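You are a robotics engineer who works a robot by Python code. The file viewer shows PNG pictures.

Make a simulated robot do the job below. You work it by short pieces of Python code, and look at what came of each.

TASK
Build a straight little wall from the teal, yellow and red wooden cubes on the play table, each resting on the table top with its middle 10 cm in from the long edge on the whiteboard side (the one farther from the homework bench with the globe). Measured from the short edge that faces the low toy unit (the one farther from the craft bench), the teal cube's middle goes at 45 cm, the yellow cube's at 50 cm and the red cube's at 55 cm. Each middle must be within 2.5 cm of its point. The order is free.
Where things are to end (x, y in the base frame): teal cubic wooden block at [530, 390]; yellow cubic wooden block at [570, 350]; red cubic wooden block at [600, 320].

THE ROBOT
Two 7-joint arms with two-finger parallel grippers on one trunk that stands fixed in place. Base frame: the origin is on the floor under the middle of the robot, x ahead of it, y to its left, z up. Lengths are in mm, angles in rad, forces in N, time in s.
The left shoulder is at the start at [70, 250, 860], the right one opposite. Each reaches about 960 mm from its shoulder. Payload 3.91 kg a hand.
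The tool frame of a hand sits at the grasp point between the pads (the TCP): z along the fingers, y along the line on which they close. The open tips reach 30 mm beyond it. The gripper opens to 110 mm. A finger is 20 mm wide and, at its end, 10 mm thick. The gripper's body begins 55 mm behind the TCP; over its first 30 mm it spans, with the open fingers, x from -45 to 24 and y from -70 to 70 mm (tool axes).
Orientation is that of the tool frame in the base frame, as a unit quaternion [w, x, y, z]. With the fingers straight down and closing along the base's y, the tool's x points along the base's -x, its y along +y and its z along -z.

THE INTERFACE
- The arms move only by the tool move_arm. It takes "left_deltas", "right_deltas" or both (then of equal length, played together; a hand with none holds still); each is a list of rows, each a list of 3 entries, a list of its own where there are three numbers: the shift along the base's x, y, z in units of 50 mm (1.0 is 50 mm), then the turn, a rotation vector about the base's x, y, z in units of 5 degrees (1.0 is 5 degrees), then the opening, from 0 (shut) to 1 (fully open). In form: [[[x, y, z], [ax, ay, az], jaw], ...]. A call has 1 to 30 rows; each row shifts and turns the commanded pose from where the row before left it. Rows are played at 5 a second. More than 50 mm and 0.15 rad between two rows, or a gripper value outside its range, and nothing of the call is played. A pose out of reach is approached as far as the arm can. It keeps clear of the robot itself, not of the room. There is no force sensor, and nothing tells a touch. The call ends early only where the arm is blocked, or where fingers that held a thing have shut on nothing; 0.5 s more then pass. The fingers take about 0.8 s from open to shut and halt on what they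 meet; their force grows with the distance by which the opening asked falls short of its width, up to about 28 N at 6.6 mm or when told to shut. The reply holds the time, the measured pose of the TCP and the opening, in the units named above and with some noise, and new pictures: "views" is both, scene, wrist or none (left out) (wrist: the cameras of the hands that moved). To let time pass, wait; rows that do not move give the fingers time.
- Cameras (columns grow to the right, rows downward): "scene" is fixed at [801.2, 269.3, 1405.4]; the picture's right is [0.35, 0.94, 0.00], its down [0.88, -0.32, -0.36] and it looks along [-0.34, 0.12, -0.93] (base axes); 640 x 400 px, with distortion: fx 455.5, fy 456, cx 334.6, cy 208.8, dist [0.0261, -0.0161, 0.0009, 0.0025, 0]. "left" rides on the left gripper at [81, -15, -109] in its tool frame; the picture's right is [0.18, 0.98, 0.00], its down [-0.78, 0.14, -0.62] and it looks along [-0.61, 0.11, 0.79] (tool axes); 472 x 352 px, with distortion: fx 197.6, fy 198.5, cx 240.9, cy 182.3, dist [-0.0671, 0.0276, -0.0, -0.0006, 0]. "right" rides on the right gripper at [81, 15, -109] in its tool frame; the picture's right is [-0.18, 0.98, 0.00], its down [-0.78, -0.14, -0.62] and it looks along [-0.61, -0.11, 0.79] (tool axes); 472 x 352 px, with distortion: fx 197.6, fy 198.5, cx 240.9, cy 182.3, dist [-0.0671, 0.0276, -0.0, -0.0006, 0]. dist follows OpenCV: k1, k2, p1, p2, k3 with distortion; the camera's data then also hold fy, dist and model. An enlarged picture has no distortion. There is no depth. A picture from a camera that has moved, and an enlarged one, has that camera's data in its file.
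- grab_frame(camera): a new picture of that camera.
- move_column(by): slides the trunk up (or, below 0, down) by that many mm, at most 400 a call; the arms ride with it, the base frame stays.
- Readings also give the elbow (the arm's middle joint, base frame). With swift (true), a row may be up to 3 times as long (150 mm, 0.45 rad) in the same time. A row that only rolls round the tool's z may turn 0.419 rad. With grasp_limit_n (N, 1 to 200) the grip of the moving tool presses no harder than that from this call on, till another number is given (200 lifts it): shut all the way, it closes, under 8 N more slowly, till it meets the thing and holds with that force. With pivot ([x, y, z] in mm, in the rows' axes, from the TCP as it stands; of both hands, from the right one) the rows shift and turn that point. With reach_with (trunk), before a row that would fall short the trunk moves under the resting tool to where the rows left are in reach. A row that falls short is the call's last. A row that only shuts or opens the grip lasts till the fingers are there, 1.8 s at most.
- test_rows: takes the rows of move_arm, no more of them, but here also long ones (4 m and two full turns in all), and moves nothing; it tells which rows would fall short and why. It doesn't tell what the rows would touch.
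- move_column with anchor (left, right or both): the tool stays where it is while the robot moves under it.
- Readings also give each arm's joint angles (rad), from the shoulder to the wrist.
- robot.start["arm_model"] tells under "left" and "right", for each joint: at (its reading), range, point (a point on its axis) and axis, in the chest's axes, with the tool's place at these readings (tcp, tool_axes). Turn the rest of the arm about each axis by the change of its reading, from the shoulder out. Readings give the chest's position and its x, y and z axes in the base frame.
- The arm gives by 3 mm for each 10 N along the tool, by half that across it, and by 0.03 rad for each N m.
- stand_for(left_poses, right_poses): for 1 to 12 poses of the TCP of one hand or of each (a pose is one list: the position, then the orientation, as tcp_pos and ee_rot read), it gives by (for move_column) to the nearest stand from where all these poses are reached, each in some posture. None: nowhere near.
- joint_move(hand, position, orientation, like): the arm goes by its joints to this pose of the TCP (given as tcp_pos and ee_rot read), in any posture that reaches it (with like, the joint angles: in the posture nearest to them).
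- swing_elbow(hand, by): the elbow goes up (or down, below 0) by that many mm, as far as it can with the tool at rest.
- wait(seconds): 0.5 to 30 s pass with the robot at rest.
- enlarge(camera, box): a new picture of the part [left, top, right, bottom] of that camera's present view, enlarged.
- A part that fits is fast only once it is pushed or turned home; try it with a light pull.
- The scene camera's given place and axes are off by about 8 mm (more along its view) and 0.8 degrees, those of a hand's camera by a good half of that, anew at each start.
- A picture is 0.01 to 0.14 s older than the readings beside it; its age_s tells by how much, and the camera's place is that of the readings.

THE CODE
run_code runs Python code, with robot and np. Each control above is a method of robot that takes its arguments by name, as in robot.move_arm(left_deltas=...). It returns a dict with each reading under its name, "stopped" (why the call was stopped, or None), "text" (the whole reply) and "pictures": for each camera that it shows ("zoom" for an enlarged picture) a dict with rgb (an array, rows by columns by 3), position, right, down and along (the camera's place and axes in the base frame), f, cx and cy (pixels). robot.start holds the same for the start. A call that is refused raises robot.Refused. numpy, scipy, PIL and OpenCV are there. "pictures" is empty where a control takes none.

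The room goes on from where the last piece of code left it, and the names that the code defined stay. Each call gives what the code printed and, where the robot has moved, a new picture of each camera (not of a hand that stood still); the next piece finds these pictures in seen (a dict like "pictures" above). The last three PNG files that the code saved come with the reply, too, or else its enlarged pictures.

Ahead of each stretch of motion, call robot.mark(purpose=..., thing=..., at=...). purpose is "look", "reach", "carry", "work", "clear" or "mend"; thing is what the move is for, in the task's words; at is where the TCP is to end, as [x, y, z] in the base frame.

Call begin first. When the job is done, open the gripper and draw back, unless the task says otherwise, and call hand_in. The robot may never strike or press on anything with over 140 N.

Request:
begin()

```text
The code runs in /workdir/runs/start0.
time_s: 0.0
left_tcp_pos: [312.7, 388.7, 823.4]
left_ee_rot: [0.0, 0.0, 1.0, 0.001]
left_finger_gap: 110.2
left_joint angles: [0.51, 1.693, -0.007, 2.396, -1.115, 1.822, -2.29]
left_elbow: [65.9, 648.2, 912.8]
right_tcp_pos: [490.9, 83.5, 763.4]
right_ee_rot: [-0.001, 0.0, 1.0, 0.001]
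right_finger_gap: 110.1
right_joint angles: [1.749, 0.133, -1.529, 1.67, -1.389, 1.618, -1.597]
right_elbow: [462.1, -283.3, 934.2]
trunk travel left (down, up): [-295.0, 645.0]
chest position: [-1.4, -2.5, 861.6]
chest axes: [[1.0, 0.0, 0.0006], [0.0, 1.0, 0.0017], [-0.0006, -0.0017, 1.0]]
at 0 s; pictures: scene, right, left
```

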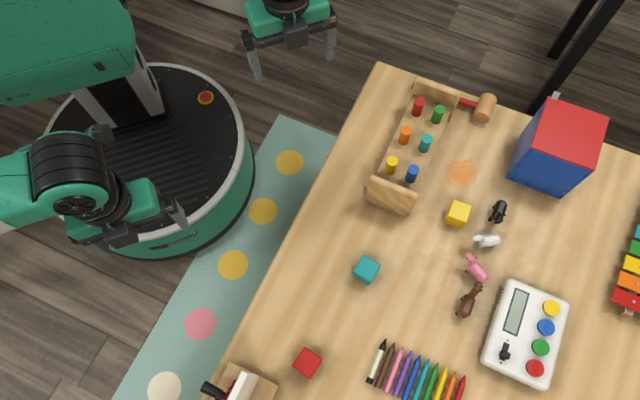

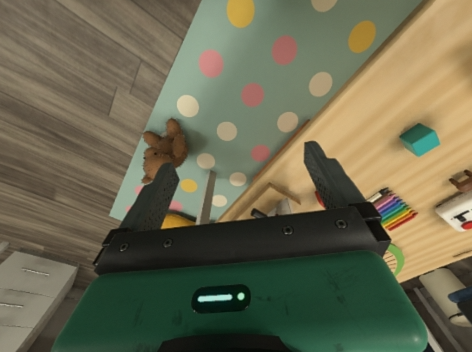

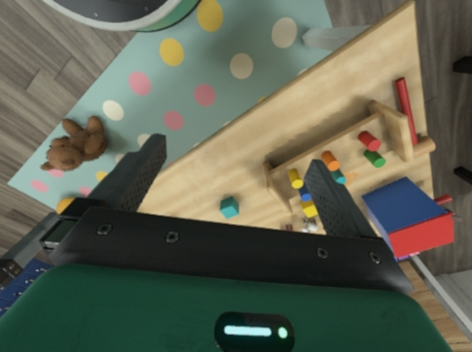

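```python
import json
s=robot.start
print(s.keys())
for k,v in s['pictures'].items():
    print(k,{a:(b if a!='rgb' else b.shape) for a,b in v.items()})
print(s['arm_model'])
from PIL import Image
im=Image.fromarray(s['pictures']['scene']['rgb']).resize((1600,1000),Image.LANCZOS); im.save('scene0.png')
im=Image.fromarray(s['pictures']['left']['rgb']).resize((1416,1056),Image.LANCZOS); im.save('left0.png')
im=Image.fromarray(s['pictures']['right']['rgb']).resize((1416,1056),Image.LANCZOS); im.save('right0.png')
```

```text
dict_keys(['stopped', 'text', 'time_s', 'left_tcp_pos', 'left_ee_rot', 'left_finger_gap', 'left_joint angles', 'left_elbow', 'right_tcp_pos', 'right_ee_rot', 'right_finger_gap', 'right_joint angles', 'right_elbow', 'trunk travel left (down, up)', 'chest position', 'chest axes', 'pictures', 'arm_model'])
scene {'position': array([ 801.2,  269.3, 1405.4]), 'right': array([0.3464, 0.9381, 0.    ]), 'down': array([ 0.8751, -0.3231, -0.3603]), 'along': array([-0.338 ,  0.1248, -0.9328]), 'f': 455.5, 'cx': 334.6, 'cy': 208.8, 'fy': 456.0, 'dist': array([ 0.0261, -0.0161,  0.0009,  0.0025,  0.    ]), 'model': 'radial', 'age_s': 0.029, 'rgb': (400, 640, 3)}
right {'position': array([411.7,  97.6, 872.8]), 'right': array([0.1791, 0.9838, 0.0015]), 'down': array([ 0.7752, -0.142 ,  0.6155]), 'along': array([ 0.6058, -0.109 , -0.7881]), 'f': 197.6, 'cx': 240.9, 'cy': 182.3, 'fy': 198.5, 'dist': array([-0.0671,  0.0276, -0.    , -0.0006,  0.    ]), 'model': 'radial', 'age_s': 0.023, 'rgb': (352, 472, 3)}
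left {'position': array([229.9, 374.6, 933.5]), 'right': array([-0.1769,  0.9842,  0.0011]), 'down': array([0.776 , 0.1388, 0.6154]), 'along': array([ 0.6055,  0.1097, -0.7883]), 'f': 197.6, 'cx': 240.9, 'cy': 182.3, 'fy': 198.5, 'dist': array([-0.0671,  0.0276, -0.    , -0.0006,  0.    ]), 'model': 'radial', 'age_s': 0.037, 'rgb': (352, 472, 3)}
{'left': {'at': [0.50981, 1.69245, -0.00733, 2.39581, -1.11527, 1.82177, -2.29057], 'range': [[-1.15192, 2.96706], [-0.40143, 2.56563], [-2.56563, 2.56563], [0.03491, 2.51327], [-2.86234, 2.86234], [-2.00713, 2.00713], [-3.00197, 3.00197]], 'point': [[70.6, 175.9, -0.6], [70.6, 251.5, -0.7], [63.5, 370.6, 11.8], [64.4, 648.7, 50.6], [152.1, 575.9, 88.7], [312.7, 392.7, 151.5], [312.6, 392.6, 96.5]], 'axis': [[0.0, -1.0, 0.0017], [0.8731, 0.0009, 0.4875], [0.0591, -0.9928, -0.1042], [0.4774, 0.1198, -0.8705], [-0.6382, 0.7281, -0.2499], [0.7524, 0.6587, -0.0022], [0.0006, 0.0026, 1.0]], 'slides': [False, False, False, False, False, False, False], 'tcp': [312.6, 392.2, -38.5], 'tool_axes': [[-1.0, 0.0007, 0.0006], [0.0006, 1.0, -0.0026], [-0.0006, -0.0026, -1.0]]}, 'right': {'at': [1.74812, 0.13334, -1.52961, 1.66976, -1.38946, 1.61757, -1.59733], 'range': [[-1.15192, 2.96706], [-0.40143, 2.56563], [-2.56563, 2.56563], [0.03491, 2.51327], [-2.86234, 2.86234], [-2.00713, 2.00713], [-3.00197, 3.00197]], 'point': [[70.6, -172.9, 0.0], [70.6, -248.5, 0.2], [187.6, -264.4, 21.1], [463.3, -281.8, 71.2], [486.1, -164.2, 80.0], [492.8, 87.1, 91.3], [492.8, 86.9, 36.3]], 'axis': [[0.0, -1.0, 0.0017], [0.1757, -0.0017, -0.9844], [0.9757, -0.1326, 0.1744], [-0.181, -0.039, 0.9827], [0.0266, 0.9987, 0.0446], [-0.9996, 0.0266, 0.0006], [-0.0006, -0.0022, -1.0]], 'slides': [False, False, False, False, False, False, False], 'tcp': [492.7, 86.7,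 -98.7], 'tool_axes': [[-1.0, 0.0, 0.0006], [0.0, 1.0, -0.0022], [-0.0006, -0.0022, -1.0]]}}
at 0 s; pictures: scene0.png, left0.png, right0.png
```

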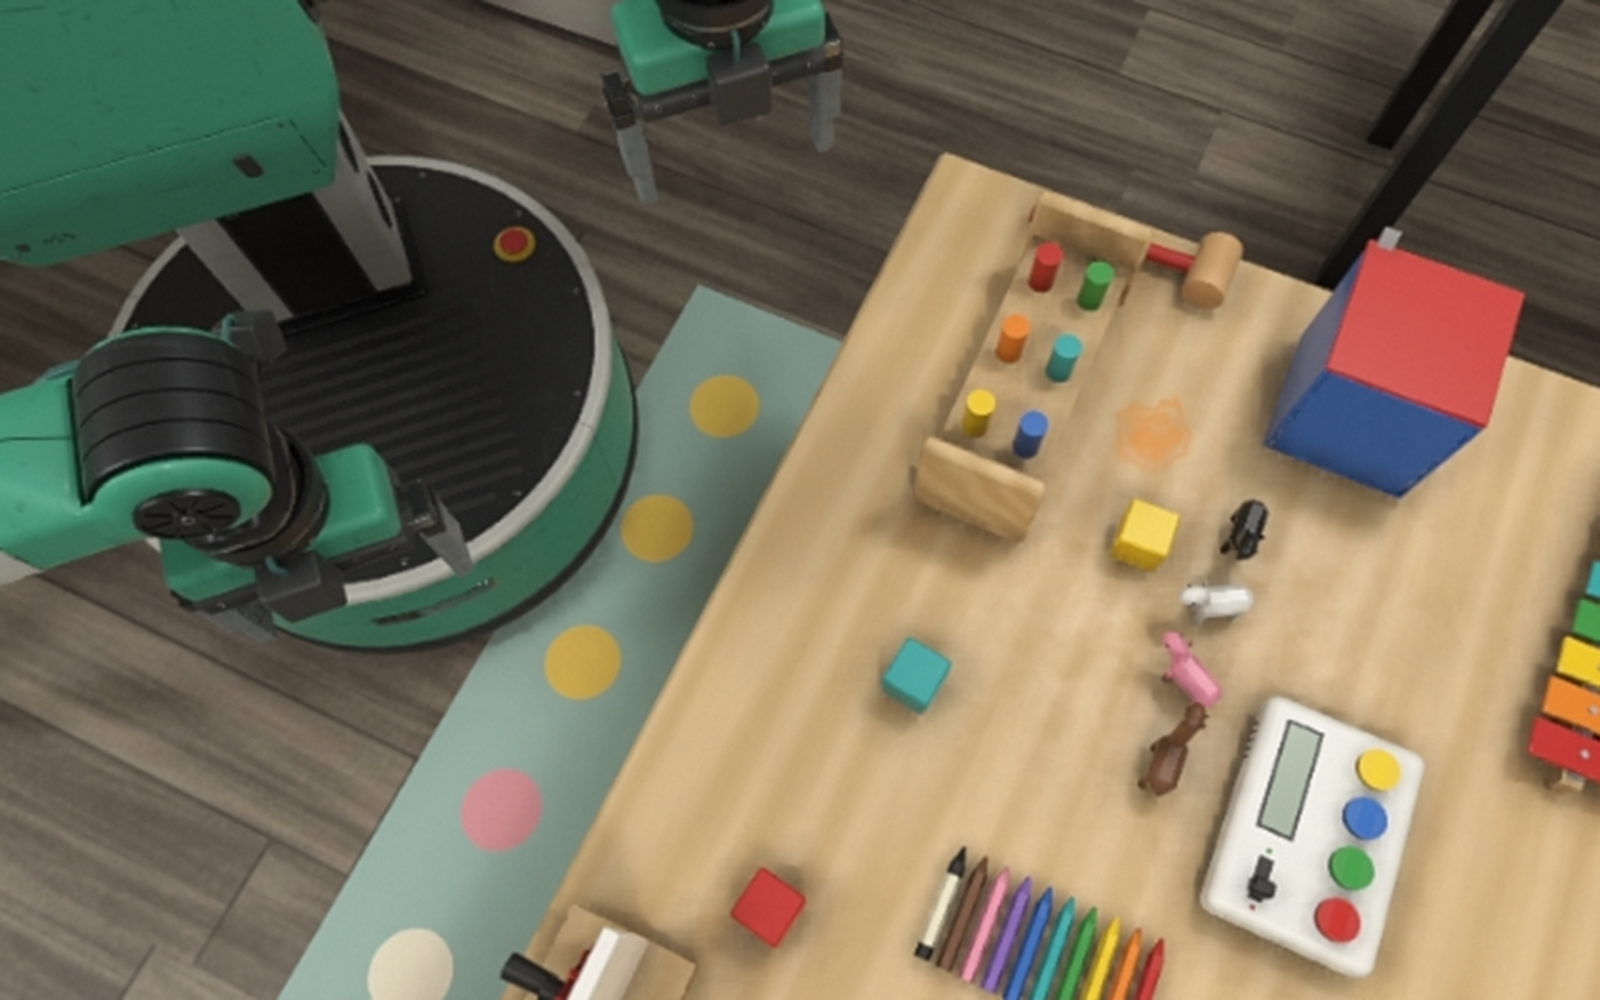

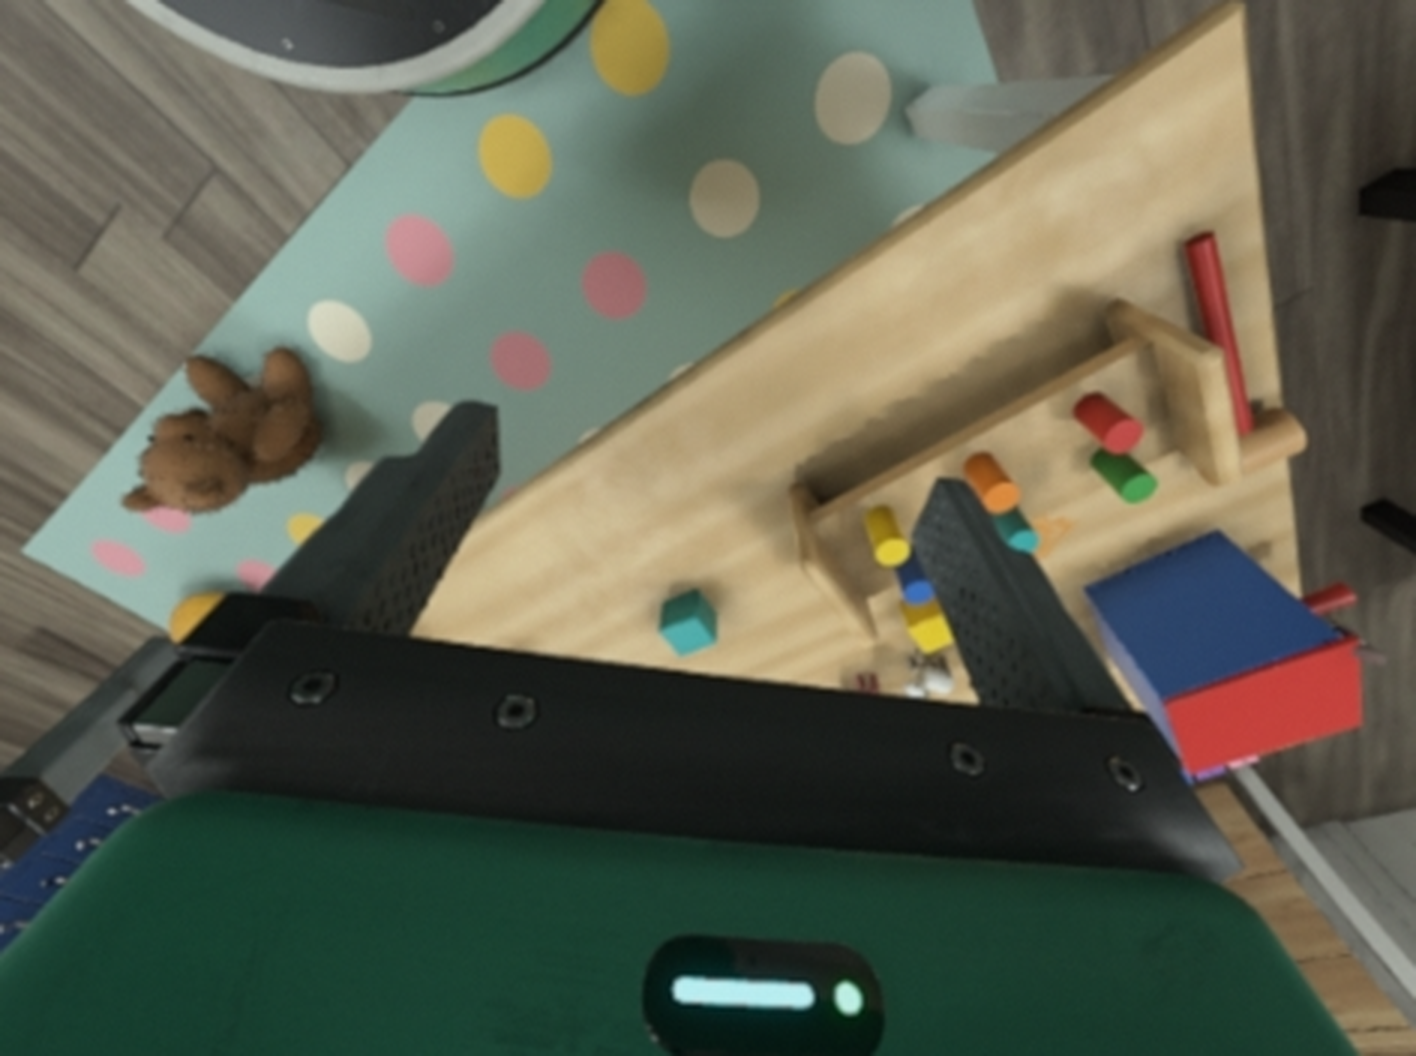

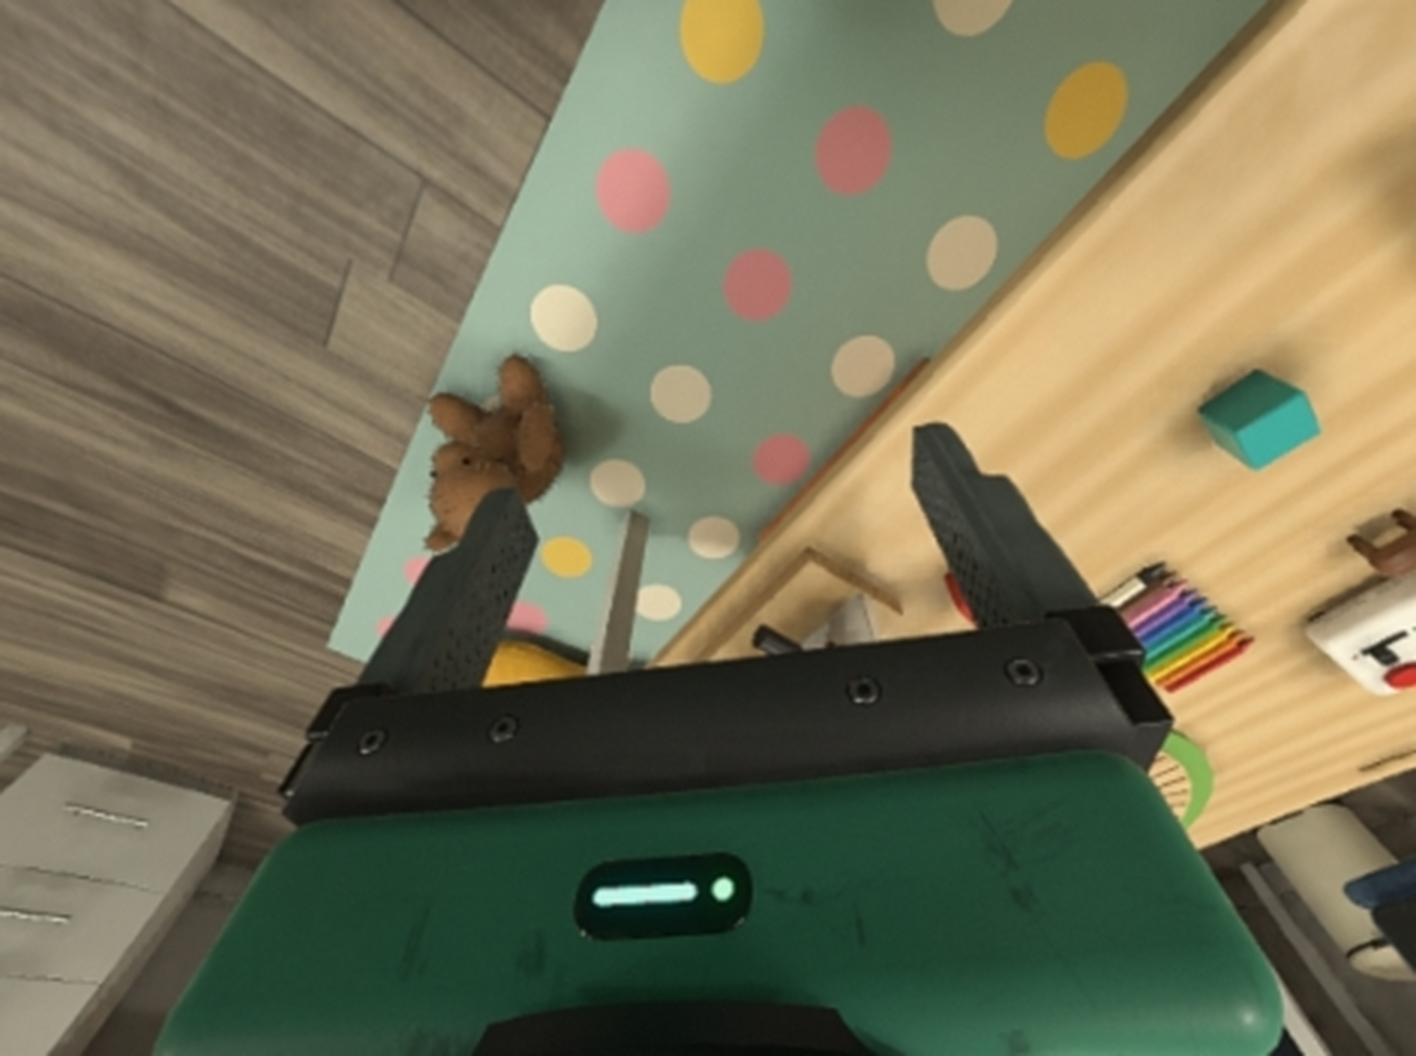

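```python
import cv2
from scipy.spatial.transform import Rotation as R
def ray(p,u,v):
    K=np.array([[p['f'],0,p['cx']],[0,p.get('fy',p['f']),p['cy']],[0,0,1.]])
    d=p.get('dist',None)
    d=np.zeros(5) if d is None else np.array(d,float)
    x,y=cv2.undistortPoints(np.array([[[u,v]]],float),K,d)[0,0]
    r=x*np.array(p['right'])+y*np.array(p['down'])+np.array(p['along'])
    return np.array(p['position'],float), r/np.linalg.norm(r)
def onz(p,u,v,z):
    o,r=ray(p,u,v); return o+r*(z-o[2])/r[2]
def proj(p,P):
    P=np.atleast_2d(np.array(P,float))-np.array(p['position'])
    c=np.stack([P@np.array(p['right']),P@np.array(p['down']),P@np.array(p['along'])],1)
    K=np.array([[p['f'],0,p['cx']],[0,p.get('fy',p['f']),p['cy']],[0,0,1.]])
    d=p.get('dist',None)
    d=np.zeros(5) if d is None else np.array(d,float)
    return cv2.projectPoints(c,np.zeros(3),np.zeros(3),K,d)[0][:,0]
def tri(rays):
    A=np.zeros((3,3));b=np.zeros(3)
    for o,r in rays:
        M=np.eye(3)-np.outer(r,r);A+=M;b+=M@o
    P=np.linalg.solve(A,b)
    return P,[np.linalg.norm(np.cross(P-o,r)) for o,r in rays]
S,L,Rr=[s['pictures'][k] for k in('scene','left','right')]
def sp(u,v): return ((u+.5)/2.5-.5,(v+.5)/2.5-.5)
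def hp(u,v): return ((u+.5)/3-.5,(v+.5)/3-.5)
print('teal top',tri([ray(S,*sp(918,674)),ray(L,*hp(689,632)),ray(Rr,*hp(1279,429))]))
print('corner',tri([ray(S,*sp(945,154)),ray(L,*hp(1241,5))]))
print('yellow top',tri([ray(S,*sp(1149,530)),ray(L,*hp(932,632))]))
Z={}
for n,c in dict(teal=(367,270),yellow=(458,214),red=(307,362)).items():
    z=robot.enlarge(camera='scene',box=[c[0]-48,c[1]-30,c[0]+48,c[1]+30])
    Z[n]=z['pictures']['zoom']
    print(n,{a:(b if a!='rgb' else b.shape) for a,b in Z[n].items()})
    Image.fromarray(Z[n]['rgb']).save(f'z_{n}.png')
```

```text
teal top (array([628.544778  , 406.86335891, 549.53877167]), [np.float64(7.959476211327685), np.float64(7.0809487563162845), np.float64(2.0421507330689255)])
corner (array([146.98785602, 629.54814131, 510.13448649]), [np.float64(12.758069464712738), np.float64(12.758069464712683)])
yellow top (array([581.82223862, 623.17392487, 554.69274096]), [np.float64(8.952700985237577), np.float64(8.952700985237577)])
teal {'position': array([ 801.2,  269.3, 1405.4]), 'right': array([0.3464, 0.9381, 0.    ]), 'down': array([ 0.8751, -0.3231, -0.3603]), 'along': array([-0.338 ,  0.1248, -0.9328]), 'f': 3018.6, 'cx': 106.1, 'cy': -206.0, 'age_s': 0.029, 'rgb': (397, 640, 3)}
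yellow {'position': array([ 801.2,  269.3, 1405.4]), 'right': array([0.3464, 0.9381, 0.    ]), 'down': array([ 0.8751, -0.3231, -0.3603]), 'along': array([-0.338 ,  0.1248, -0.9328]), 'f': 3018.6, 'cx': -493.8, 'cy': 164.0, 'age_s': 0.029, 'rgb': (397, 640, 3)}
red {'position': array([ 801.2,  269.3, 1405.4]), 'right': array([0.3464, 0.9381, 0.    ]), 'down': array([ 0.8751, -0.3231, -0.3603]), 'along': array([-0.338 ,  0.1248, -0.9328]), 'f': 3039.9, 'cx': 504.2, 'cy': -819.0, 'age_s': 0.029, 'rgb': (397, 640, 3)}
at 0 s; pictures: z_teal.png, z_yellow.png, z_red.png
```

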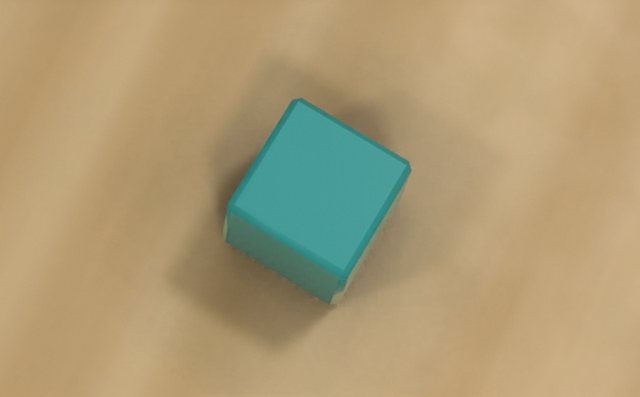

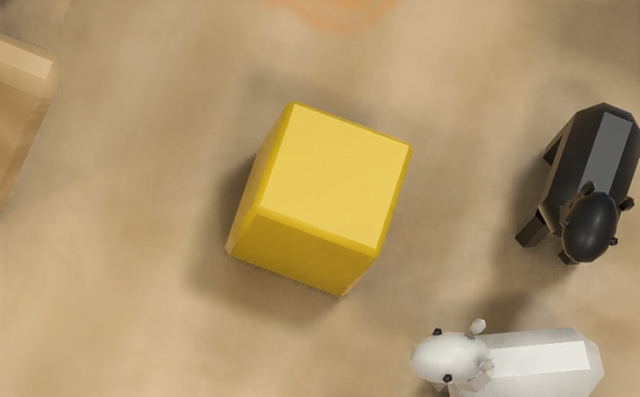

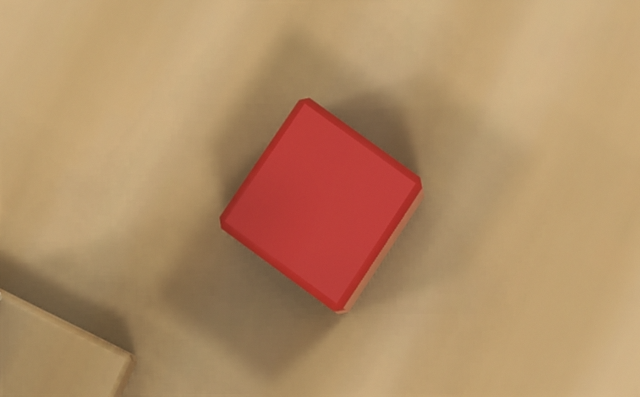

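```python
def zoom(cam,c,w,h,name):
    z=robot.enlarge(camera=cam,box=[int(c[0]-w),int(c[1]-h),int(c[0]+w),int(c[1]+h)])['pictures']['zoom']
    Z[name]=z; Image.fromarray(z['rgb']).save(f'z_{name}.png'); print(name,z['rgb'].shape,z['f'],z['position']); return z
zoom('left',(229,207),40,30,'Lteal')
zoom('right',(419,139),40,30,'Rteal')
zoom('left',(400,30),40,30,'Lcorner')
for n,pts in dict(teal=[(297,96),(413,165),(345,280),(226,209)],yellow=[(292,100),(414,144),(379,256),(256,209)],red=[(305,96),(423,181),(340,313),(218,224)]).items():
    P=np.array([onz(Z[n],*q,550) for q in pts]); e=np.roll(P,-1,0)-P
    print(n,P.mean(0),np.linalg.norm(e,axis=1),np.degrees(np.arctan2(e[:,1],e[:,0])))
```

```text
Lteal (351, 472, 3) 1151.7 [229.9 374.6 933.5]
Rteal (351, 472, 3) 1089.3 [411.7  97.6 872.8]
Lcorner (351, 472, 3) 1102.6 [229.9 374.6 933.5]
teal [627.00562872 399.64724354 550.        ] [39.07769564 39.50636794 39.56855332 39.79204453] [  37.82549339  -51.83250877 -141.76099453  127.45973896]
yellow [582.24366867 618.17071    550.        ] [38.6192341  38.91486209 38.63466154 38.3184296 ] [  47.70458779  -42.02345514 -133.17990063  137.96459307]
red [748.71374369 236.68820783 550.        ] [38.83024084 39.51782397 39.72405948 39.67160663] [  35.49215935  -53.34829883 -144.27452034  125.3567041 ]
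at 0 s; pictures: z_Lteal.png, z_Rteal.png, z_Lcorner.png
```

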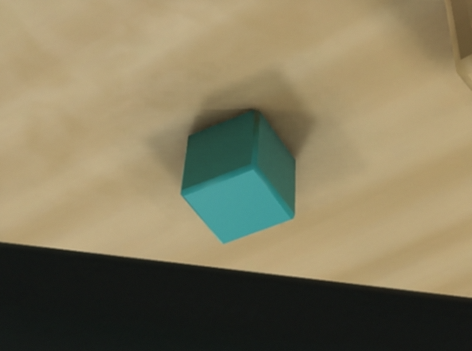

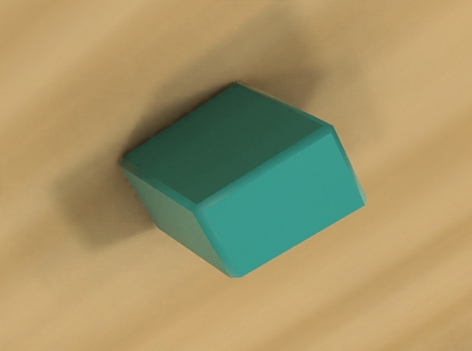

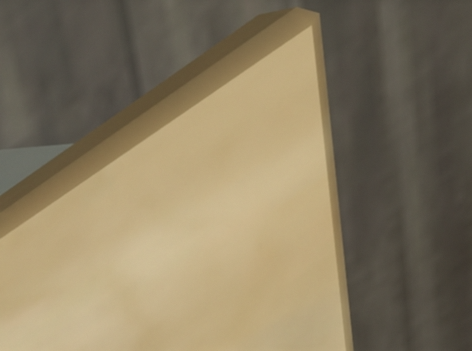

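```python
from scipy.optimize import least_squares
obs=[] # (point name, cam name, picture, (u,v), sigma px)
def add(n,cam,p,uv,sg): obs.append((n,cam,p,np.array(uv,float),sg))
for n,q in dict(d2=(657,528),d3=(582,662),d4=(501,810),d5=(410,971),pr=(1049,252),pg=(1100,271),po=(1016,324),pt=(1068,345),py=(981,400),pb=(1034,420),b1=(1326,369),b2=(1372,243),b3=(1523,293),b4=(1484,426),tc=(945,154),cr0=(965,846),cr9=(1163,938)).items(): add(n,'scene',S,sp(*q),0.6)
for n,q in dict(d2=(630,45),d3=(515,156),d4=(419,250),d5=(339,330),pr=(1123,434),pg=(1138,486),po=(1001,496),pt=(1020,538),py=(891,551),pb=(917,590),b1=(1163,699),b2=(1357,638),b3=(1362,722),b4=(1188,773)).items(): add(n,'left',L,hp(*q),0.6)
for n,q in dict(d3=(722,33),d4=(633,190),d5=(563,317),cr0=(1168,563),cr9=(1254,638)).items(): add(n,'right',Rr,hp(*q),0.7)
add('tc','left',Z['Lcorner'],(316,18),3)
def ctr(q):
    q=np.c_[np.array(q,float),np.ones(4)];x=np.cross(np.cross(q[0],q[2]),np.cross(q[1],q[3]));return x[:2]/x[2]
add('teal','scene',Z['teal'],ctr([(297,96),(413,165),(345,280),(226,209)]),1.5)
add('teal','left',Z['Lteal'],ctr([(254,165),(296,218),(224,244),(180,191)]),1.5)
add('teal','right',Z['Rteal'],ctr([(196,204),(332,124),(367,205),(236,279)]),2)
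CN=['scene','left','right']
CAL={c:np.zeros(6) for c in CN}
def fix(p,cam,e=None):
    e=CAL[cam] if e is None else e
    M=np.array([p['right'],p['down'],p['along']]).T
    q=dict(p); q['position']=np.array(p['position'])+M@e[:3]
    M2=M@R.from_rotvec(e[3:]).as_matrix()
    q['right'],q['down'],q['along']=M2.T
    return q
def BA(verbose=True):
    names=sorted({o[0] for o in obs if sum(x[0]==o[0] for x in obs)>1})
    P0=[tri([ray(fix(o[2],o[1]),*o[3]) for o in obs if o[0]==n])[0] for n in names]
    x0=np.r_[np.concatenate([CAL[c] for c in CN]),np.ravel(P0)]
    sg=np.r_[[5,5,8],[.008]*3,[3]*3,[.005]*3,[3]*3,[.005]*3]
    def f(x):
        r=[x[:18]/sg];P=x[18:].reshape(-1,3)
        for n,c,p,uv,sgm in obs:
            if n in names:
                i=CN.index(c);r.append((proj(fix(p,c,x[6*i:6*i+6]),P[names.index(n)])[0]-uv)/sgm)
        for n in names:
            if n[0]=='d': r.append([(P[names.index(n)][2]-6)/5])
        return np.concatenate(r)
    res=least_squares(f,x0,loss='soft_l1',x_scale=np.r_[sg,np.ones(len(x0)-18)*3])
    for i,c in enumerate(CN): CAL[c]=res.x[6*i:6*i+6]
    cov=np.linalg.inv(res.jac.T@res.jac);sd=np.sqrt(np.diag(cov))
    PT=dict(zip(names,res.x[18:].reshape(-1,3)))
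    if verbose:
        print('rms',np.sqrt(np.mean(res.fun**2)),'max',np.abs(res.fun).max())
        for c in CN: print(c,CAL[c][:3].round(1),np.degrees(CAL[c][3:]).round(2))
        for i,n in enumerate(names): print(n,PT[n].round(1),sd[18+3*i:21+3*i].round(1))
    return PT
np.set_printoptions(suppress=True,precision=2)
PT=BA()
```

```text
rms 0.5944911880091179 max 2.8356567346281163
scene [-1.1  0.7 -3.5] [0.78 0.52 0.08]
left [-0.8 -0.9  4.5] [-0.11 -0.37  0.05]
right [ 0.9  0.4 -8.5] [ 0.08  0.28 -0.51]
b1 [531.3 768.6 652.9] [4.3 4.8 4.7]
b2 [444.6 857.4 655.5] [4.5 5.5 5. ]
b3 [526.2 940.4 656.9] [4.7 6.1 5.3]
b4 [614.7 849.4 657.9] [4.5 5.3 5. ]
cr0 [750.  396.2 529.5] [4.  3.9 4.2]
cr9 [858.9 505.7 525.7] [4.5 4.3 5.1]
d2 [202.6 249.8   5.9] [5.7 5.3 4.4]
d3 [344.5 107.6   6.1] [5.3 5.5 4.3]
d4 [484.1 -33.6   4.8] [5.1 5.9 4.3]
d5 [ 622.7 -174.1    6.3] [5.2 6.5 4.2]
pb [482.1 555.5 622.8] [3.9 3.7 4.1]
pg [376.4 662.  621.6] [4.2 4.2 4.6]
po [398.6 577.8 622.7] [4.  3.7 4.2]
pr [345.3 630.6 622.4] [4.2 4.  4.5]
pt [429.2 609.4 619. ] [4.1 4.  4.4]
py [451.9 524.4 623.1] [3.8 3.5 4. ]
tc [149.8 631.  524.5] [5.  5.1 6.9]
teal [621.6 408.7 561.7] [3.7 3.5 3.4]
at 0 s; pictures: none, as the robot has not moved
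```

```python
TZ=521
Sf=fix(S,'scene')
le=np.array([onz(Sf,*sp(*q),TZ-1) for q in [(945,154),(838,340),(765,490),(690,634),(600,808),(540,924)]])
se=np.array([onz(Sf,*sp(*q),TZ-1) for q in [(945,154),(1040,187),(1325,289),(1590,385)]])
print(le,se)
def line(P):
    c=P[:,:2].mean(0);d=np.linalg.svd(P[:,:2]-c)[2][0]
    return c,d*np.sign(d@(P[-1,:2]-P[0,:2]))
c1,d1=line(le);c2,d2=line(se)
print(np.degrees(np.arctan2(d1[1],d1[0])),np.degrees(np.arctan2(d2[1],d2[0])))
t=np.linalg.solve(np.array([d1,-d2]).T,c2-c1);C=c1+t[0]*d1;print('corner',C)
n1=np.array([-d1[1],d1[0]])
for a in(450,500,550): print(C+a*d1+100*n1)
CP=dict(teal=[(297,96),(413,165),(345,280),(226,209)],yellow=[(292,100),(414,144),(379,256),(256,209)],red=[(305,96),(423,181),(340,313),(218,224)])
def cubes(zt):
  for n,pts in CP.items():
    P=np.array([onz(fix(Z[n],'scene'),*q,zt) for q in pts]); e=np.roll(P,-1,0)-P
    print(n,P.mean(0),np.linalg.norm(e,axis=1),np.degrees(np.arctan2(e[:,1],e[:,0])))
cubes(560)
# top view
xs=np.arange(100,1000,1.);ys=np.arange(0,1000,1.)
X,Y=np.meshgrid(xs,ys,indexing='ij')
uv=proj(Sf,np.c_[X.ravel(),Y.ravel(),np.full(X.size,TZ)]).reshape(*X.shape,2).astype('float32')
top=cv2.remap(S['rgb'],uv[...,0],uv[...,1],cv2.INTER_CUBIC)
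for x in range(100,1000,100): cv2.line(top,(0,x-100),(1000,x-100),(255,255,255),1);cv2.putText(top,f'x{x}',(2,x-88),0,.45,(0,0,255),1)
for y in range(0,1000,100): cv2.line(top,(y,0),(y,900),(255,255,255),1);cv2.putText(top,f'y{y}',(y+2,890),0,.45,(0,0,255),1)
for x,y in[(530,390),(570,350),(600,320)]: cv2.circle(top,(y,x-100),5,(255,0,255),-1)
Image.fromarray(top).save('top.png')
```

```text
[[147.91 630.98 520.  ]
 [305.25 462.04 520.  ]
 [421.15 352.36 520.  ]
 [519.82 253.9  520.  ]
 [626.6  147.89 520.  ]
 [691.04  83.86 520.  ]] [[ 147.91  630.98  520.  ]
 [ 215.24  700.89  520.  ]
 [ 409.88  897.34  520.  ]
 [ 577.82 1064.4   520.  ]]
-45.03315765458715 45.212185555869866
corner [144.95 629.21]
[533.72 381.49]
[569.05 346.12]
[604.39 310.74]
teal [621.25 408.58 560.  ] [38.93 39.5  39.39 39.78] [  37.55  -52.06 -142.03  127.28]
yellow [576.87 627.68 560.  ] [38.62 39.18 38.61 38.58] [  47.5   -42.43 -133.39  137.6 ]
red [741.91 245.85 560.  ] [38.54 39.21 39.4  39.37] [  35.23  -53.57 -144.54  125.18]
at 0 s; pictures: top.png
```

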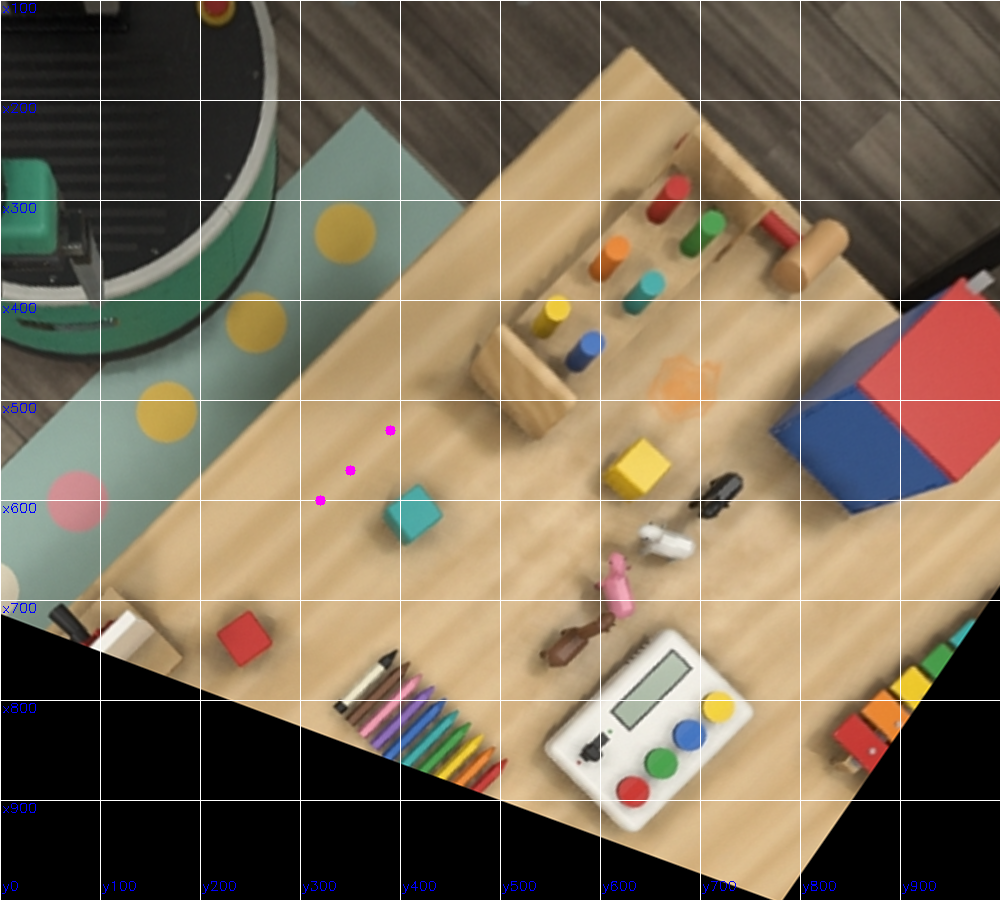

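```python
zoom('scene',(430,195),80,50,'Sbench')
zoom('left',(290,190),48,36,'Lbench')
zoom('scene',(260,360),64,40,'Stoy');
```

```text
Sbench (397, 640, 3) 1809.6 [ 801.2  269.3 1405.4]
Lbench (351, 472, 3) 950.9 [229.9 374.6 933.5]
Stoy (397, 640, 3) 2278.3 [ 801.2  269.3 1405.4]
at 0 s; pictures: z_Sbench.png, z_Lbench.png, z_Stoy.png
```

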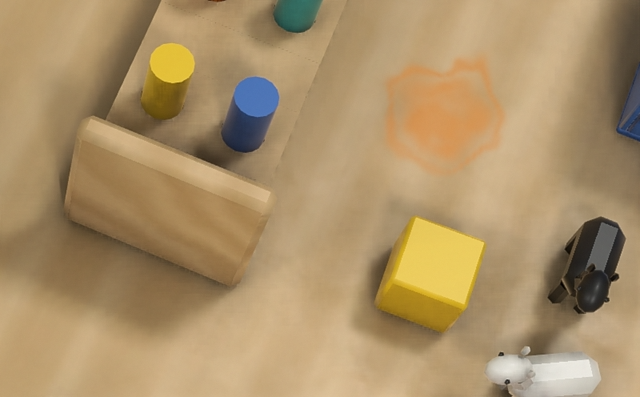

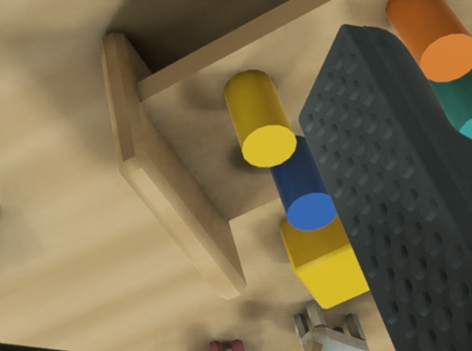

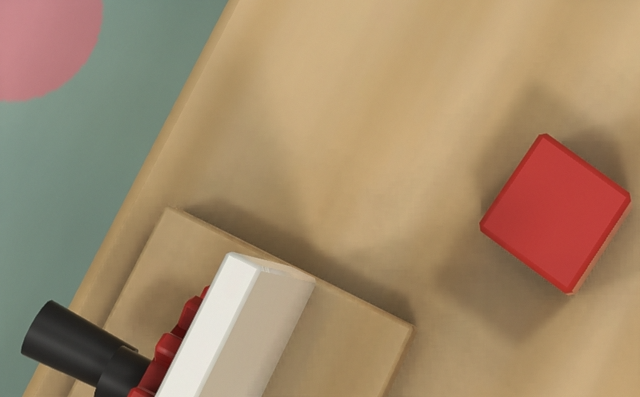

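```python
a=fix(Z['Sbench'],'scene');b=fix(Z['Lbench'],'left')
print(tri([ray(a,84,124),ray(b,128,167)]))
print(tri([ray(a,272,202),ray(b,235,297)]))
print(onz(a,66,214,520),onz(a,236,286,520),onz(b,105,35,520))
print('toy',tri([ray(fix(Z['Stoy'],'scene'),168,207),ray(fix(Rr,'right'),*hp(812,560))]),tri([ray(fix(Z['Stoy'],'scene'),413,326),ray(fix(Rr,'right'),*hp(902,612))]))
print('black animal',onz(a,550,298,521),onz(a,566,247,521),onz(a,592,290,560))
def quat(yaw):  # yaw: turn about base z from the fingers-down, closing-along-y pose (deg)
    q=(R.from_euler('z',yaw,degrees=True)*R.from_quat([0,1,0,0])).as_quat();return [q[3],q[0],q[1],q[2]]
poses=[[621,409,556]+quat(-52.4),[532,388,556]+quat(-45),[577,628,556]+quat(-42.5),[567,352,556]+quat(-45),[742,246,556]+quat(-54.4),[603,317,556]+quat(-45),[577,628,680]+quat(-42.5)]
print(robot.stand_for(left_poses=poses)['text'])
P=np.array(s['left_tcp_pos']);y0=0;rows=[]
for p,y in [([621,409,630],-52.4),([621,409,556],-52.4),([532,388,556],-45),([532,388,650],-45),([577,628,680],-42.5),([577,628,556],-42.5),([567,352,556],-45),([742,246,556],-54),([603,317,556],-45)]:
    rows.append([((np.array(p)-P)/50).tolist(),[0,0,(y-y0)/5],0.7]);P=np.array(p);y0=y
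print(robot.test_rows(left_deltas=rows)['text'])
```

```text
(array([471.45, 470.65, 626.76]), [np.float64(0.18721479437195881), np.float64(0.18721479437182073)])
(array([539.63, 539.43, 626.03]), [np.float64(0.8904703791901533), np.float64(0.8904703791900833)])
[472.32 468.98 520.  ] [541.63 537.46 520.  ] [473.91 471.26 520.  ]
toy (array([689.68, 115.87, 540.75]), [np.float64(1.1432153176430566), np.float64(1.1432153176430453)]) (array([758.92, 184.85, 536.7 ]), [np.float64(0.02755843637488866), np.float64(0.027558436374800595)])
black animal [605.51 689.13 521.  ] [582.68 710.64 521.  ] [617.71 692.46 560.  ]
by: 0.0
left hand would fall short: row 1, 2, 3, 4, 5, 6, 7, 8, 9 (row 1: joint 1, 7 at its end (1 is at the shoulder); short by 138.0 mm and 0.349 rad; another posture of the arm reaches the last pose; with reach_with the robot looks for a place from which the rows are in reach)
at 0 s; pictures: scene
```

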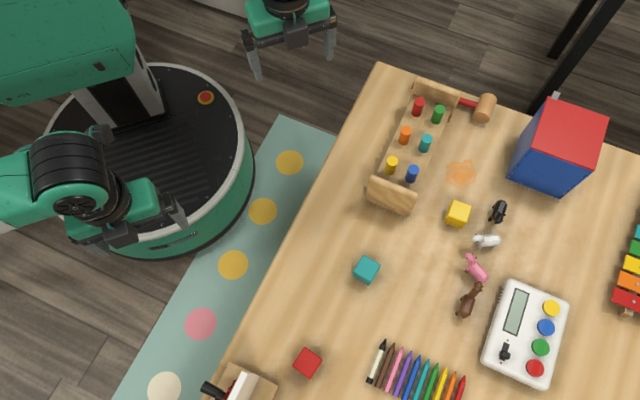

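```python
def test(seq,st=None,y0=0):
    st=s if st is None else st
    P=np.array(st['left_tcp_pos']);rows=[]
    for p,y in seq:
        rows.append([((np.array(p)-P)/50).tolist(),[0,0,(y-y0)/5],0.7]);P=np.array(p);y0=y
    r=robot.test_rows(left_deltas=rows);print(r['text']);return r
seq=[([621,409,660],127.6),([621,409,556],127.6),([532,388,556],135),([532,388,650],135),([577,628,680],137.5),([577,628,556],137.5),([567,352,556],135),([742,246,556],126),([603,317,556],135)]
r=test(seq);print(r.keys())
AM=s['arm_model']['left'];CH=np.array(s['chest position']);CA=np.array(s['chest axes']).T
def fk(q):
    Rm=np.eye(3);t=np.zeros(3);pts=[]
    for i in range(7):
        p=np.array(AM['point'][i]);pts.append(CH+CA@(Rm@p+t))
        Ri=R.from_rotvec(np.array(AM['axis'][i])*(q[i]-AM['at'][i])).as_matrix()
        t=t+Rm@(p-Ri@p);Rm=Rm@Ri
    return CH+CA@(Rm@np.array(AM['tcp'])+t),CA@Rm@np.array(AM['tool_axes']).T,np.array(pts)
lo,hi=np.array(AM['range']).T
def ik(p,yaw,q0):
    Rt=(R.from_euler('z',yaw,degrees=True)*R.from_quat([0,1,0,0])).as_matrix()
    def f(q):
        P,M,_=fk(q);return np.r_[P-p,300*R.from_matrix(M@Rt.T).as_rotvec(),2*(q-q0)]
    r=least_squares(f,np.clip(q0,lo+1e-3,hi-1e-3),bounds=(lo,hi));return r.x,np.linalg.norm(r.fun[:6])
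for off in(0,-180):
  q=np.array(AM['at']);P=np.array(s['left_tcp_pos']);y0=0
  for p,y in seq:
    y+=off
    for k in np.linspace(0,1,9)[1:]: q,e=ik(P+(np.array(p)-P)*k,y0+(y-y0)*k,q)
    P=np.array(p);y0=y;print(p,y,q,round(e,1),fk(q)[2][3])
```

```text
left hand would fall short: row 8, 9 (row 8: joint 1, 2 at its end (1 is at the shoulder); short by 127.0 mm and 0.087 rad; another posture of the arm reaches the last pose; with reach_with the robot looks for a place from which the rows are in reach)
dict_keys(['stopped', 'text', 'left hand would fall short', 'pictures'])
[621, 409, 660] 127.6 [-0.86  2.48  0.33  1.56 -0.88  0.95 -0.6 ] 0.0 [ 323.58  489.76 1055.72]
[621, 409, 556] 127.6 [-1.07  2.5   0.33  1.52 -0.92  0.78 -0.58] 0.0 [ 363.15  482.   1001.92]
[532, 388, 556] 135 [-0.9   2.53  0.14  1.85 -1.01  0.58 -0.27] 0.0 [ 339.41  476.83 1049.86]
[532, 388, 650] 135 [-0.68  2.49  0.15  1.89 -0.93  0.77 -0.33] 0.0 [ 285.74  489.2  1097.71]
[577, 628, 680] 137.5 [-0.74  2.22  0.13  1.32 -0.86  1.1  -0.88] 0.0 [ 247.47  566.65 1027.98]
[577, 628, 556] 137.5 [-1.03  2.21  0.21  1.27 -0.84  0.89 -0.9 ] 0.0 [287.13 567.46 968.78]
[567, 352, 556] 135 [-0.98  2.57  0.27  1.76 -1.01  0.65 -0.22] 0.0 [ 361.14  462.39 1033.65]
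[742, 246, 556] 126 [-1.15  2.57  0.66  1.48 -1.09  0.85 -0.34] 94.3 [388.21 456.63 986.16]
[603, 317, 556] 135 [-1.11  2.53  0.51  1.66 -1.14  0.82 -0.12] 0.0 [374.75 471.83 993.42]
[621, 409, 660] -52.400000000000006 [-1.04  2.24  0.76  1.84 -1.57  1.13 -3.  ] 104.8 [298.33 555.2  980.48]
[621, 409, 556] -52.400000000000006 [-1.06  2.43  0.41  1.78 -1.57  0.71 -3.  ] 87.1 [347.64 503.77 995.58]
[532, 388, 556] -45 [-1.07  2.21  0.56  1.93 -1.57  0.92 -3.  ] 33.5 [294.07 564.12 964.22]
[532, 388, 650] -45 [-1.15  2.03  0.98  1.98 -1.56  1.32 -3.  ] 44.7 [250.49 599.53 929.97]
[577, 628, 680] -42.5 [-0.61  2.45 -0.24  1.84 -1.57  0.41 -3.  ] 158.2 [ 259.97  506.69 1101.46]
[577, 628, 556] -42.5 [-0.91  2.5  -0.25  1.71 -1.57  0.17 -3.  ] 126.5 [ 331.78  493.52 1039.42]
[567, 352, 556] -45 [-1.15  2.3   0.66  1.84 -1.51  0.94 -3.  ] 30.3 [327.63 539.   959.15]
[742, 246, 556] -54 [-1.15  2.57  0.68  1.64 -1.46  0.79 -3.  ] 120.8 [388.26 456.36 986.47]
[603, 317, 556] -45 [-1.15  2.45  0.63  1.75 -1.41  0.88 -3.  ] 32.4 [363.81 495.52 974.89]
at 0 s; pictures: scene
```

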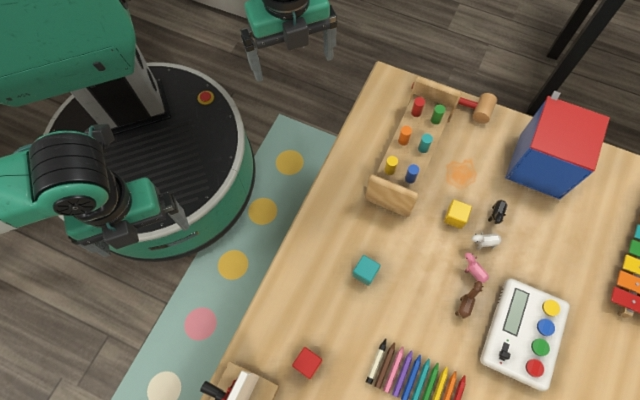

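```python
def ike(p,yaw,q0,ez):
    Rt=(R.from_euler('z',yaw,degrees=True)*R.from_quat([0,1,0,0])).as_matrix()
    def f(q):
        P,M,pts=fk(q);return np.r_[P-p,300*R.from_matrix(M@Rt.T).as_rotvec(),.1*(pts[3][2]-ez)]
    r=least_squares(f,np.clip(q0,lo+1e-3,hi-1e-3),bounds=(lo,hi));return r.x,np.linalg.norm(r.fun[:6])
qs=np.array(AM['at'])
for ez in(850,900,950):
    q1,e=ike(np.array([621,409,660]),127.6,np.array([1.6,.9,-1.5,1.6,-1.4,1.6,-.6]),ez)
    print('ez',ez,q1,e)
    for k in np.linspace(0,1,7):
        P,M,pts=fk(qs+(q1-qs)*k);print('   ',P,M[:,2],pts[3])
    q=q1;P=np.array(seq[0][0]);y0=seq[0][1]
    for p,y in seq[1:]:
        for k in np.linspace(0,1,7)[1:]: q,e=ik(P+(np.array(p)-P)*k,y0+(y-y0)*k,q)
        P=np.array(p);y0=y;print(p,y,q,round(e,1),fk(q)[2][3])
```

```text
ez 850 [ 1.52  1.03 -1.52  1.56 -1.6   1.57 -0.38] 3.1399621748868913e-13
    [311.22 389.77 823.95] [ 0. -0. -1.] [ 62.97 646.11 913.34]
    [362.4  404.78 804.  ] [ 0.02 -0.14 -0.99] [ 84.71 649.08 872.82]
    [416.08 412.63 775.03] [ 0.02 -0.22 -0.97] [117.91 646.07 841.39]
    [470.39 411.92 740.88] [ 0.01 -0.26 -0.97] [159.33 637.29 822.07]
    [523.2  406.01 706.41] [-0.01 -0.23 -0.97] [205.09 623.14 816.79]
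    [573.29 402.13 677.16] [-0.01 -0.15 -0.99] [250.98 604.18 826.26]
    [621. 409. 660.] [-0.  0. -1.] [292.87 581.07 850.  ]
[621, 409, 556] 127.6 [ 1.37  1.   -1.58  1.52 -1.67  1.39 -0.39] 0.0 [297.05 575.11 814.84]
[532, 388, 556] 135 [ 1.34  1.16 -1.59  1.85 -1.72  1.38 -0.08] 0.0 [243.11 607.54 820.89]
[532, 388, 650] 135 [ 1.48  1.19 -1.52  1.89 -1.61  1.55 -0.08] 0.0 [237.24 612.32 847.37]
[577, 628, 680] 137.5 [ 1.53  1.27 -1.49  1.32 -1.59  1.61 -0.7 ] 0.0 [206.69 625.18 857.29]
[577, 628, 556] 137.5 [ 1.34  1.24 -1.56  1.27 -1.58  1.35 -0.71] 0.0 [215.59 620.28 827.39]
[567, 352, 556] 135 [ 1.35  1.04 -1.59  1.76 -1.72  1.4  -0.04] 0.0 [285.23 582.88 813.55]
[742, 246, 556] 126 [ 1.4   0.51 -1.56  1.07 -1.67  1.43 -0.37] 0.0 [422.91 426.5  799.66]
[603, 317, 556] 135 [ 1.36  0.91 -1.58  1.66 -1.71  1.41 -0.03] 0.0 [324.28 553.13 807.78]
ez 900 [ 1.77  1.01 -1.88  1.56 -1.47  1.43 -0.38] 6.008579492773892e-13
    [311.22 389.77 823.95] [ 0. -0. -1.] [ 62.97 646.11 913.34]
    [362.   398.15 799.33] [ 0.   -0.17 -0.99] [ 85.48 649.09 871.51]
    [416.54 397.09 766.88] [-0.01 -0.28 -0.96] [122.06 645.57 841.94]
    [471.58 387.81 730.73] [-0.03 -0.32 -0.95] [167.54 635.92 828.86]
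    [524.22 378.28 695.84] [-0.04 -0.29 -0.96] [215.71 620.81 834.49]
    [573.7  381.15 668.78] [-0.04 -0.18 -0.98] [260.15 601.08 858.86]
    [621. 409. 660.] [-0.  0. -1.] [294.9  577.62 900.  ]
[621, 409, 556] 127.6 [ 1.61  0.98 -1.93  1.52 -1.53  1.25 -0.38] 0.0 [308.75 570.   863.72]
[532, 388, 556] 135 [ 1.64  1.13 -1.96  1.85 -1.64  1.24 -0.07] 0.0 [255.61 603.48 866.18]
[532, 388, 650] 135 [ 1.79  1.17 -1.89  1.89 -1.53  1.43 -0.08] 0.0 [240.   609.99 892.12]
[577, 628, 680] 137.5 [ 1.81  1.26 -1.88  1.32 -1.48  1.51 -0.7 ] 0.0 [206.98 624.07 889.1 ]
[577, 628, 556] 137.5 [ 1.61  1.22 -1.94  1.27 -1.45  1.25 -0.71] 0.0 [224.48 618.21 859.71]
[567, 352, 556] 135 [ 1.63  1.01 -1.95  1.76 -1.61  1.24 -0.03] 0.0 [298.69 577.23 866.6 ]
[742, 246, 556] 126 [ 1.54  0.49 -1.85  1.07 -1.45  1.3  -0.37] 0.0 [430.45 421.08 843.79]
[603, 317, 556] 135 [ 1.61  0.88 -1.92  1.66 -1.58  1.25 -0.02] 0.0 [337.28 546.58 864.1 ]
ez 950 [ 1.99  0.95 -2.21  1.56 -1.32  1.28 -0.41] 4.640660724942912e-13
    [311.22 389.77 823.95] [ 0. -0. -1.] [ 62.97 646.11 913.34]
    [362.05 389.27 793.95] [-0.02 -0.21 -0.98] [ 88.42 649.03 868.02]
    [417.58 376.14 757.94] [-0.05 -0.35 -0.94] [131.04 644.13 839.27]
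    [472.7  355.51 719.66] [-0.08 -0.39 -0.92] [182.72 632.05 832.75]
    [524.28 341.82 683.5 ] [-0.09 -0.35 -0.93] [234.04 613.89 850.56]
    [573.27 354.4  657.94] [-0.07 -0.21 -0.97] [275.71 590.9  891.19]
    [621. 409. 660.] [-0.  0. -1.] [299.8  564.27 950.  ]
[621, 409, 556] 127.6 [ 1.81  0.91 -2.25  1.52 -1.38  1.1  -0.4 ] 0.0 [322.93 554.95 910.75]
[532, 388, 556] 135 [ 1.9   1.06 -2.32  1.85 -1.53  1.09 -0.06] 0.0 [272.26 589.81 916.53]
[532, 388, 650] 135 [ 2.07  1.1  -2.26  1.89 -1.43  1.28 -0.09] 0.0 [245.64 599.08 943.48]
[577, 628, 680] 137.5 [ 2.08  1.21 -2.26  1.32 -1.35  1.41 -0.71] 0.0 [210.71 618.25 925.1 ]
[577, 628, 556] 137.5 [ 1.84  1.17 -2.3   1.27 -1.31  1.15 -0.73] 0.0 [237.45 611.07 893.4 ]
[567, 352, 556] 135 [ 1.87  0.92 -2.29  1.76 -1.47  1.07 -0.04] 0.0 [315.44 558.91 922.58]
[742, 246, 556] 126 [ 1.66  0.45 -2.11  1.07 -1.24  1.18 -0.4 ] 0.0 [436.97 406.26 882.24]
[603, 317, 556] 135 [ 1.82  0.8  -2.24  1.66 -1.42  1.07 -0.03] 0.0 [352.03 526.36 920.51]
at 0 s; pictures: none, as the robot has not moved
```

```python
q1,e=ike(np.array([621,409,655]),127.6,np.array([1.6,.9,-1.5,1.6,-1.4,1.6,-.6]),855)
robot.mark(purpose='reach',thing='teal cube',at=[621,409,557])
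st=robot.joint_move(hand='left',position=[621,409,655],orientation=quat(127.6),like=q1.tolist())
print(st['text'])
g=robot.grab_frame(camera='left')['pictures']['left'];L1=g
c=proj(fix(g,'left'),[621,409,545])[0];print(c)
zoom('left',c,48,36,'Lteal1');
```

```text
time_s: 4.0
left_tcp_pos: [621.0, 409.5, 653.5]
left_ee_rot: [0.001, 0.897, -0.441, 0.001]
left_finger_gap: 110.2
left_joint angles: [1.546, 1.031, -1.58, 1.567, -1.581, 1.539, -0.379]
left_elbow: [292.4, 586.3, 854.5]
right_tcp_pos: [492.1, 83.6, 763.0]
right_ee_rot: [-0.001, 0.0, 1.0, 0.001]
right_finger_gap: 110.1
right_joint angles: [1.749, 0.133, -1.529, 1.67, -1.389, 1.618, -1.597]
right_elbow: [462.6, -283.6, 928.3]
trunk travel left (down, up): [-295.0, 645.0]
chest position: [-0.4, -2.5, 860.8]
chest axes: [[1.0, 0.0, -0.0004], [0.0, 1.0, 0.002], [0.0004, -0.002, 1.0]]
[243.97 118.58]
Lteal1 (351, 472, 3) 940.8 [681.8 355.4 763.9]
at 4 s; pictures: scene, left, z_Lteal1.png
```

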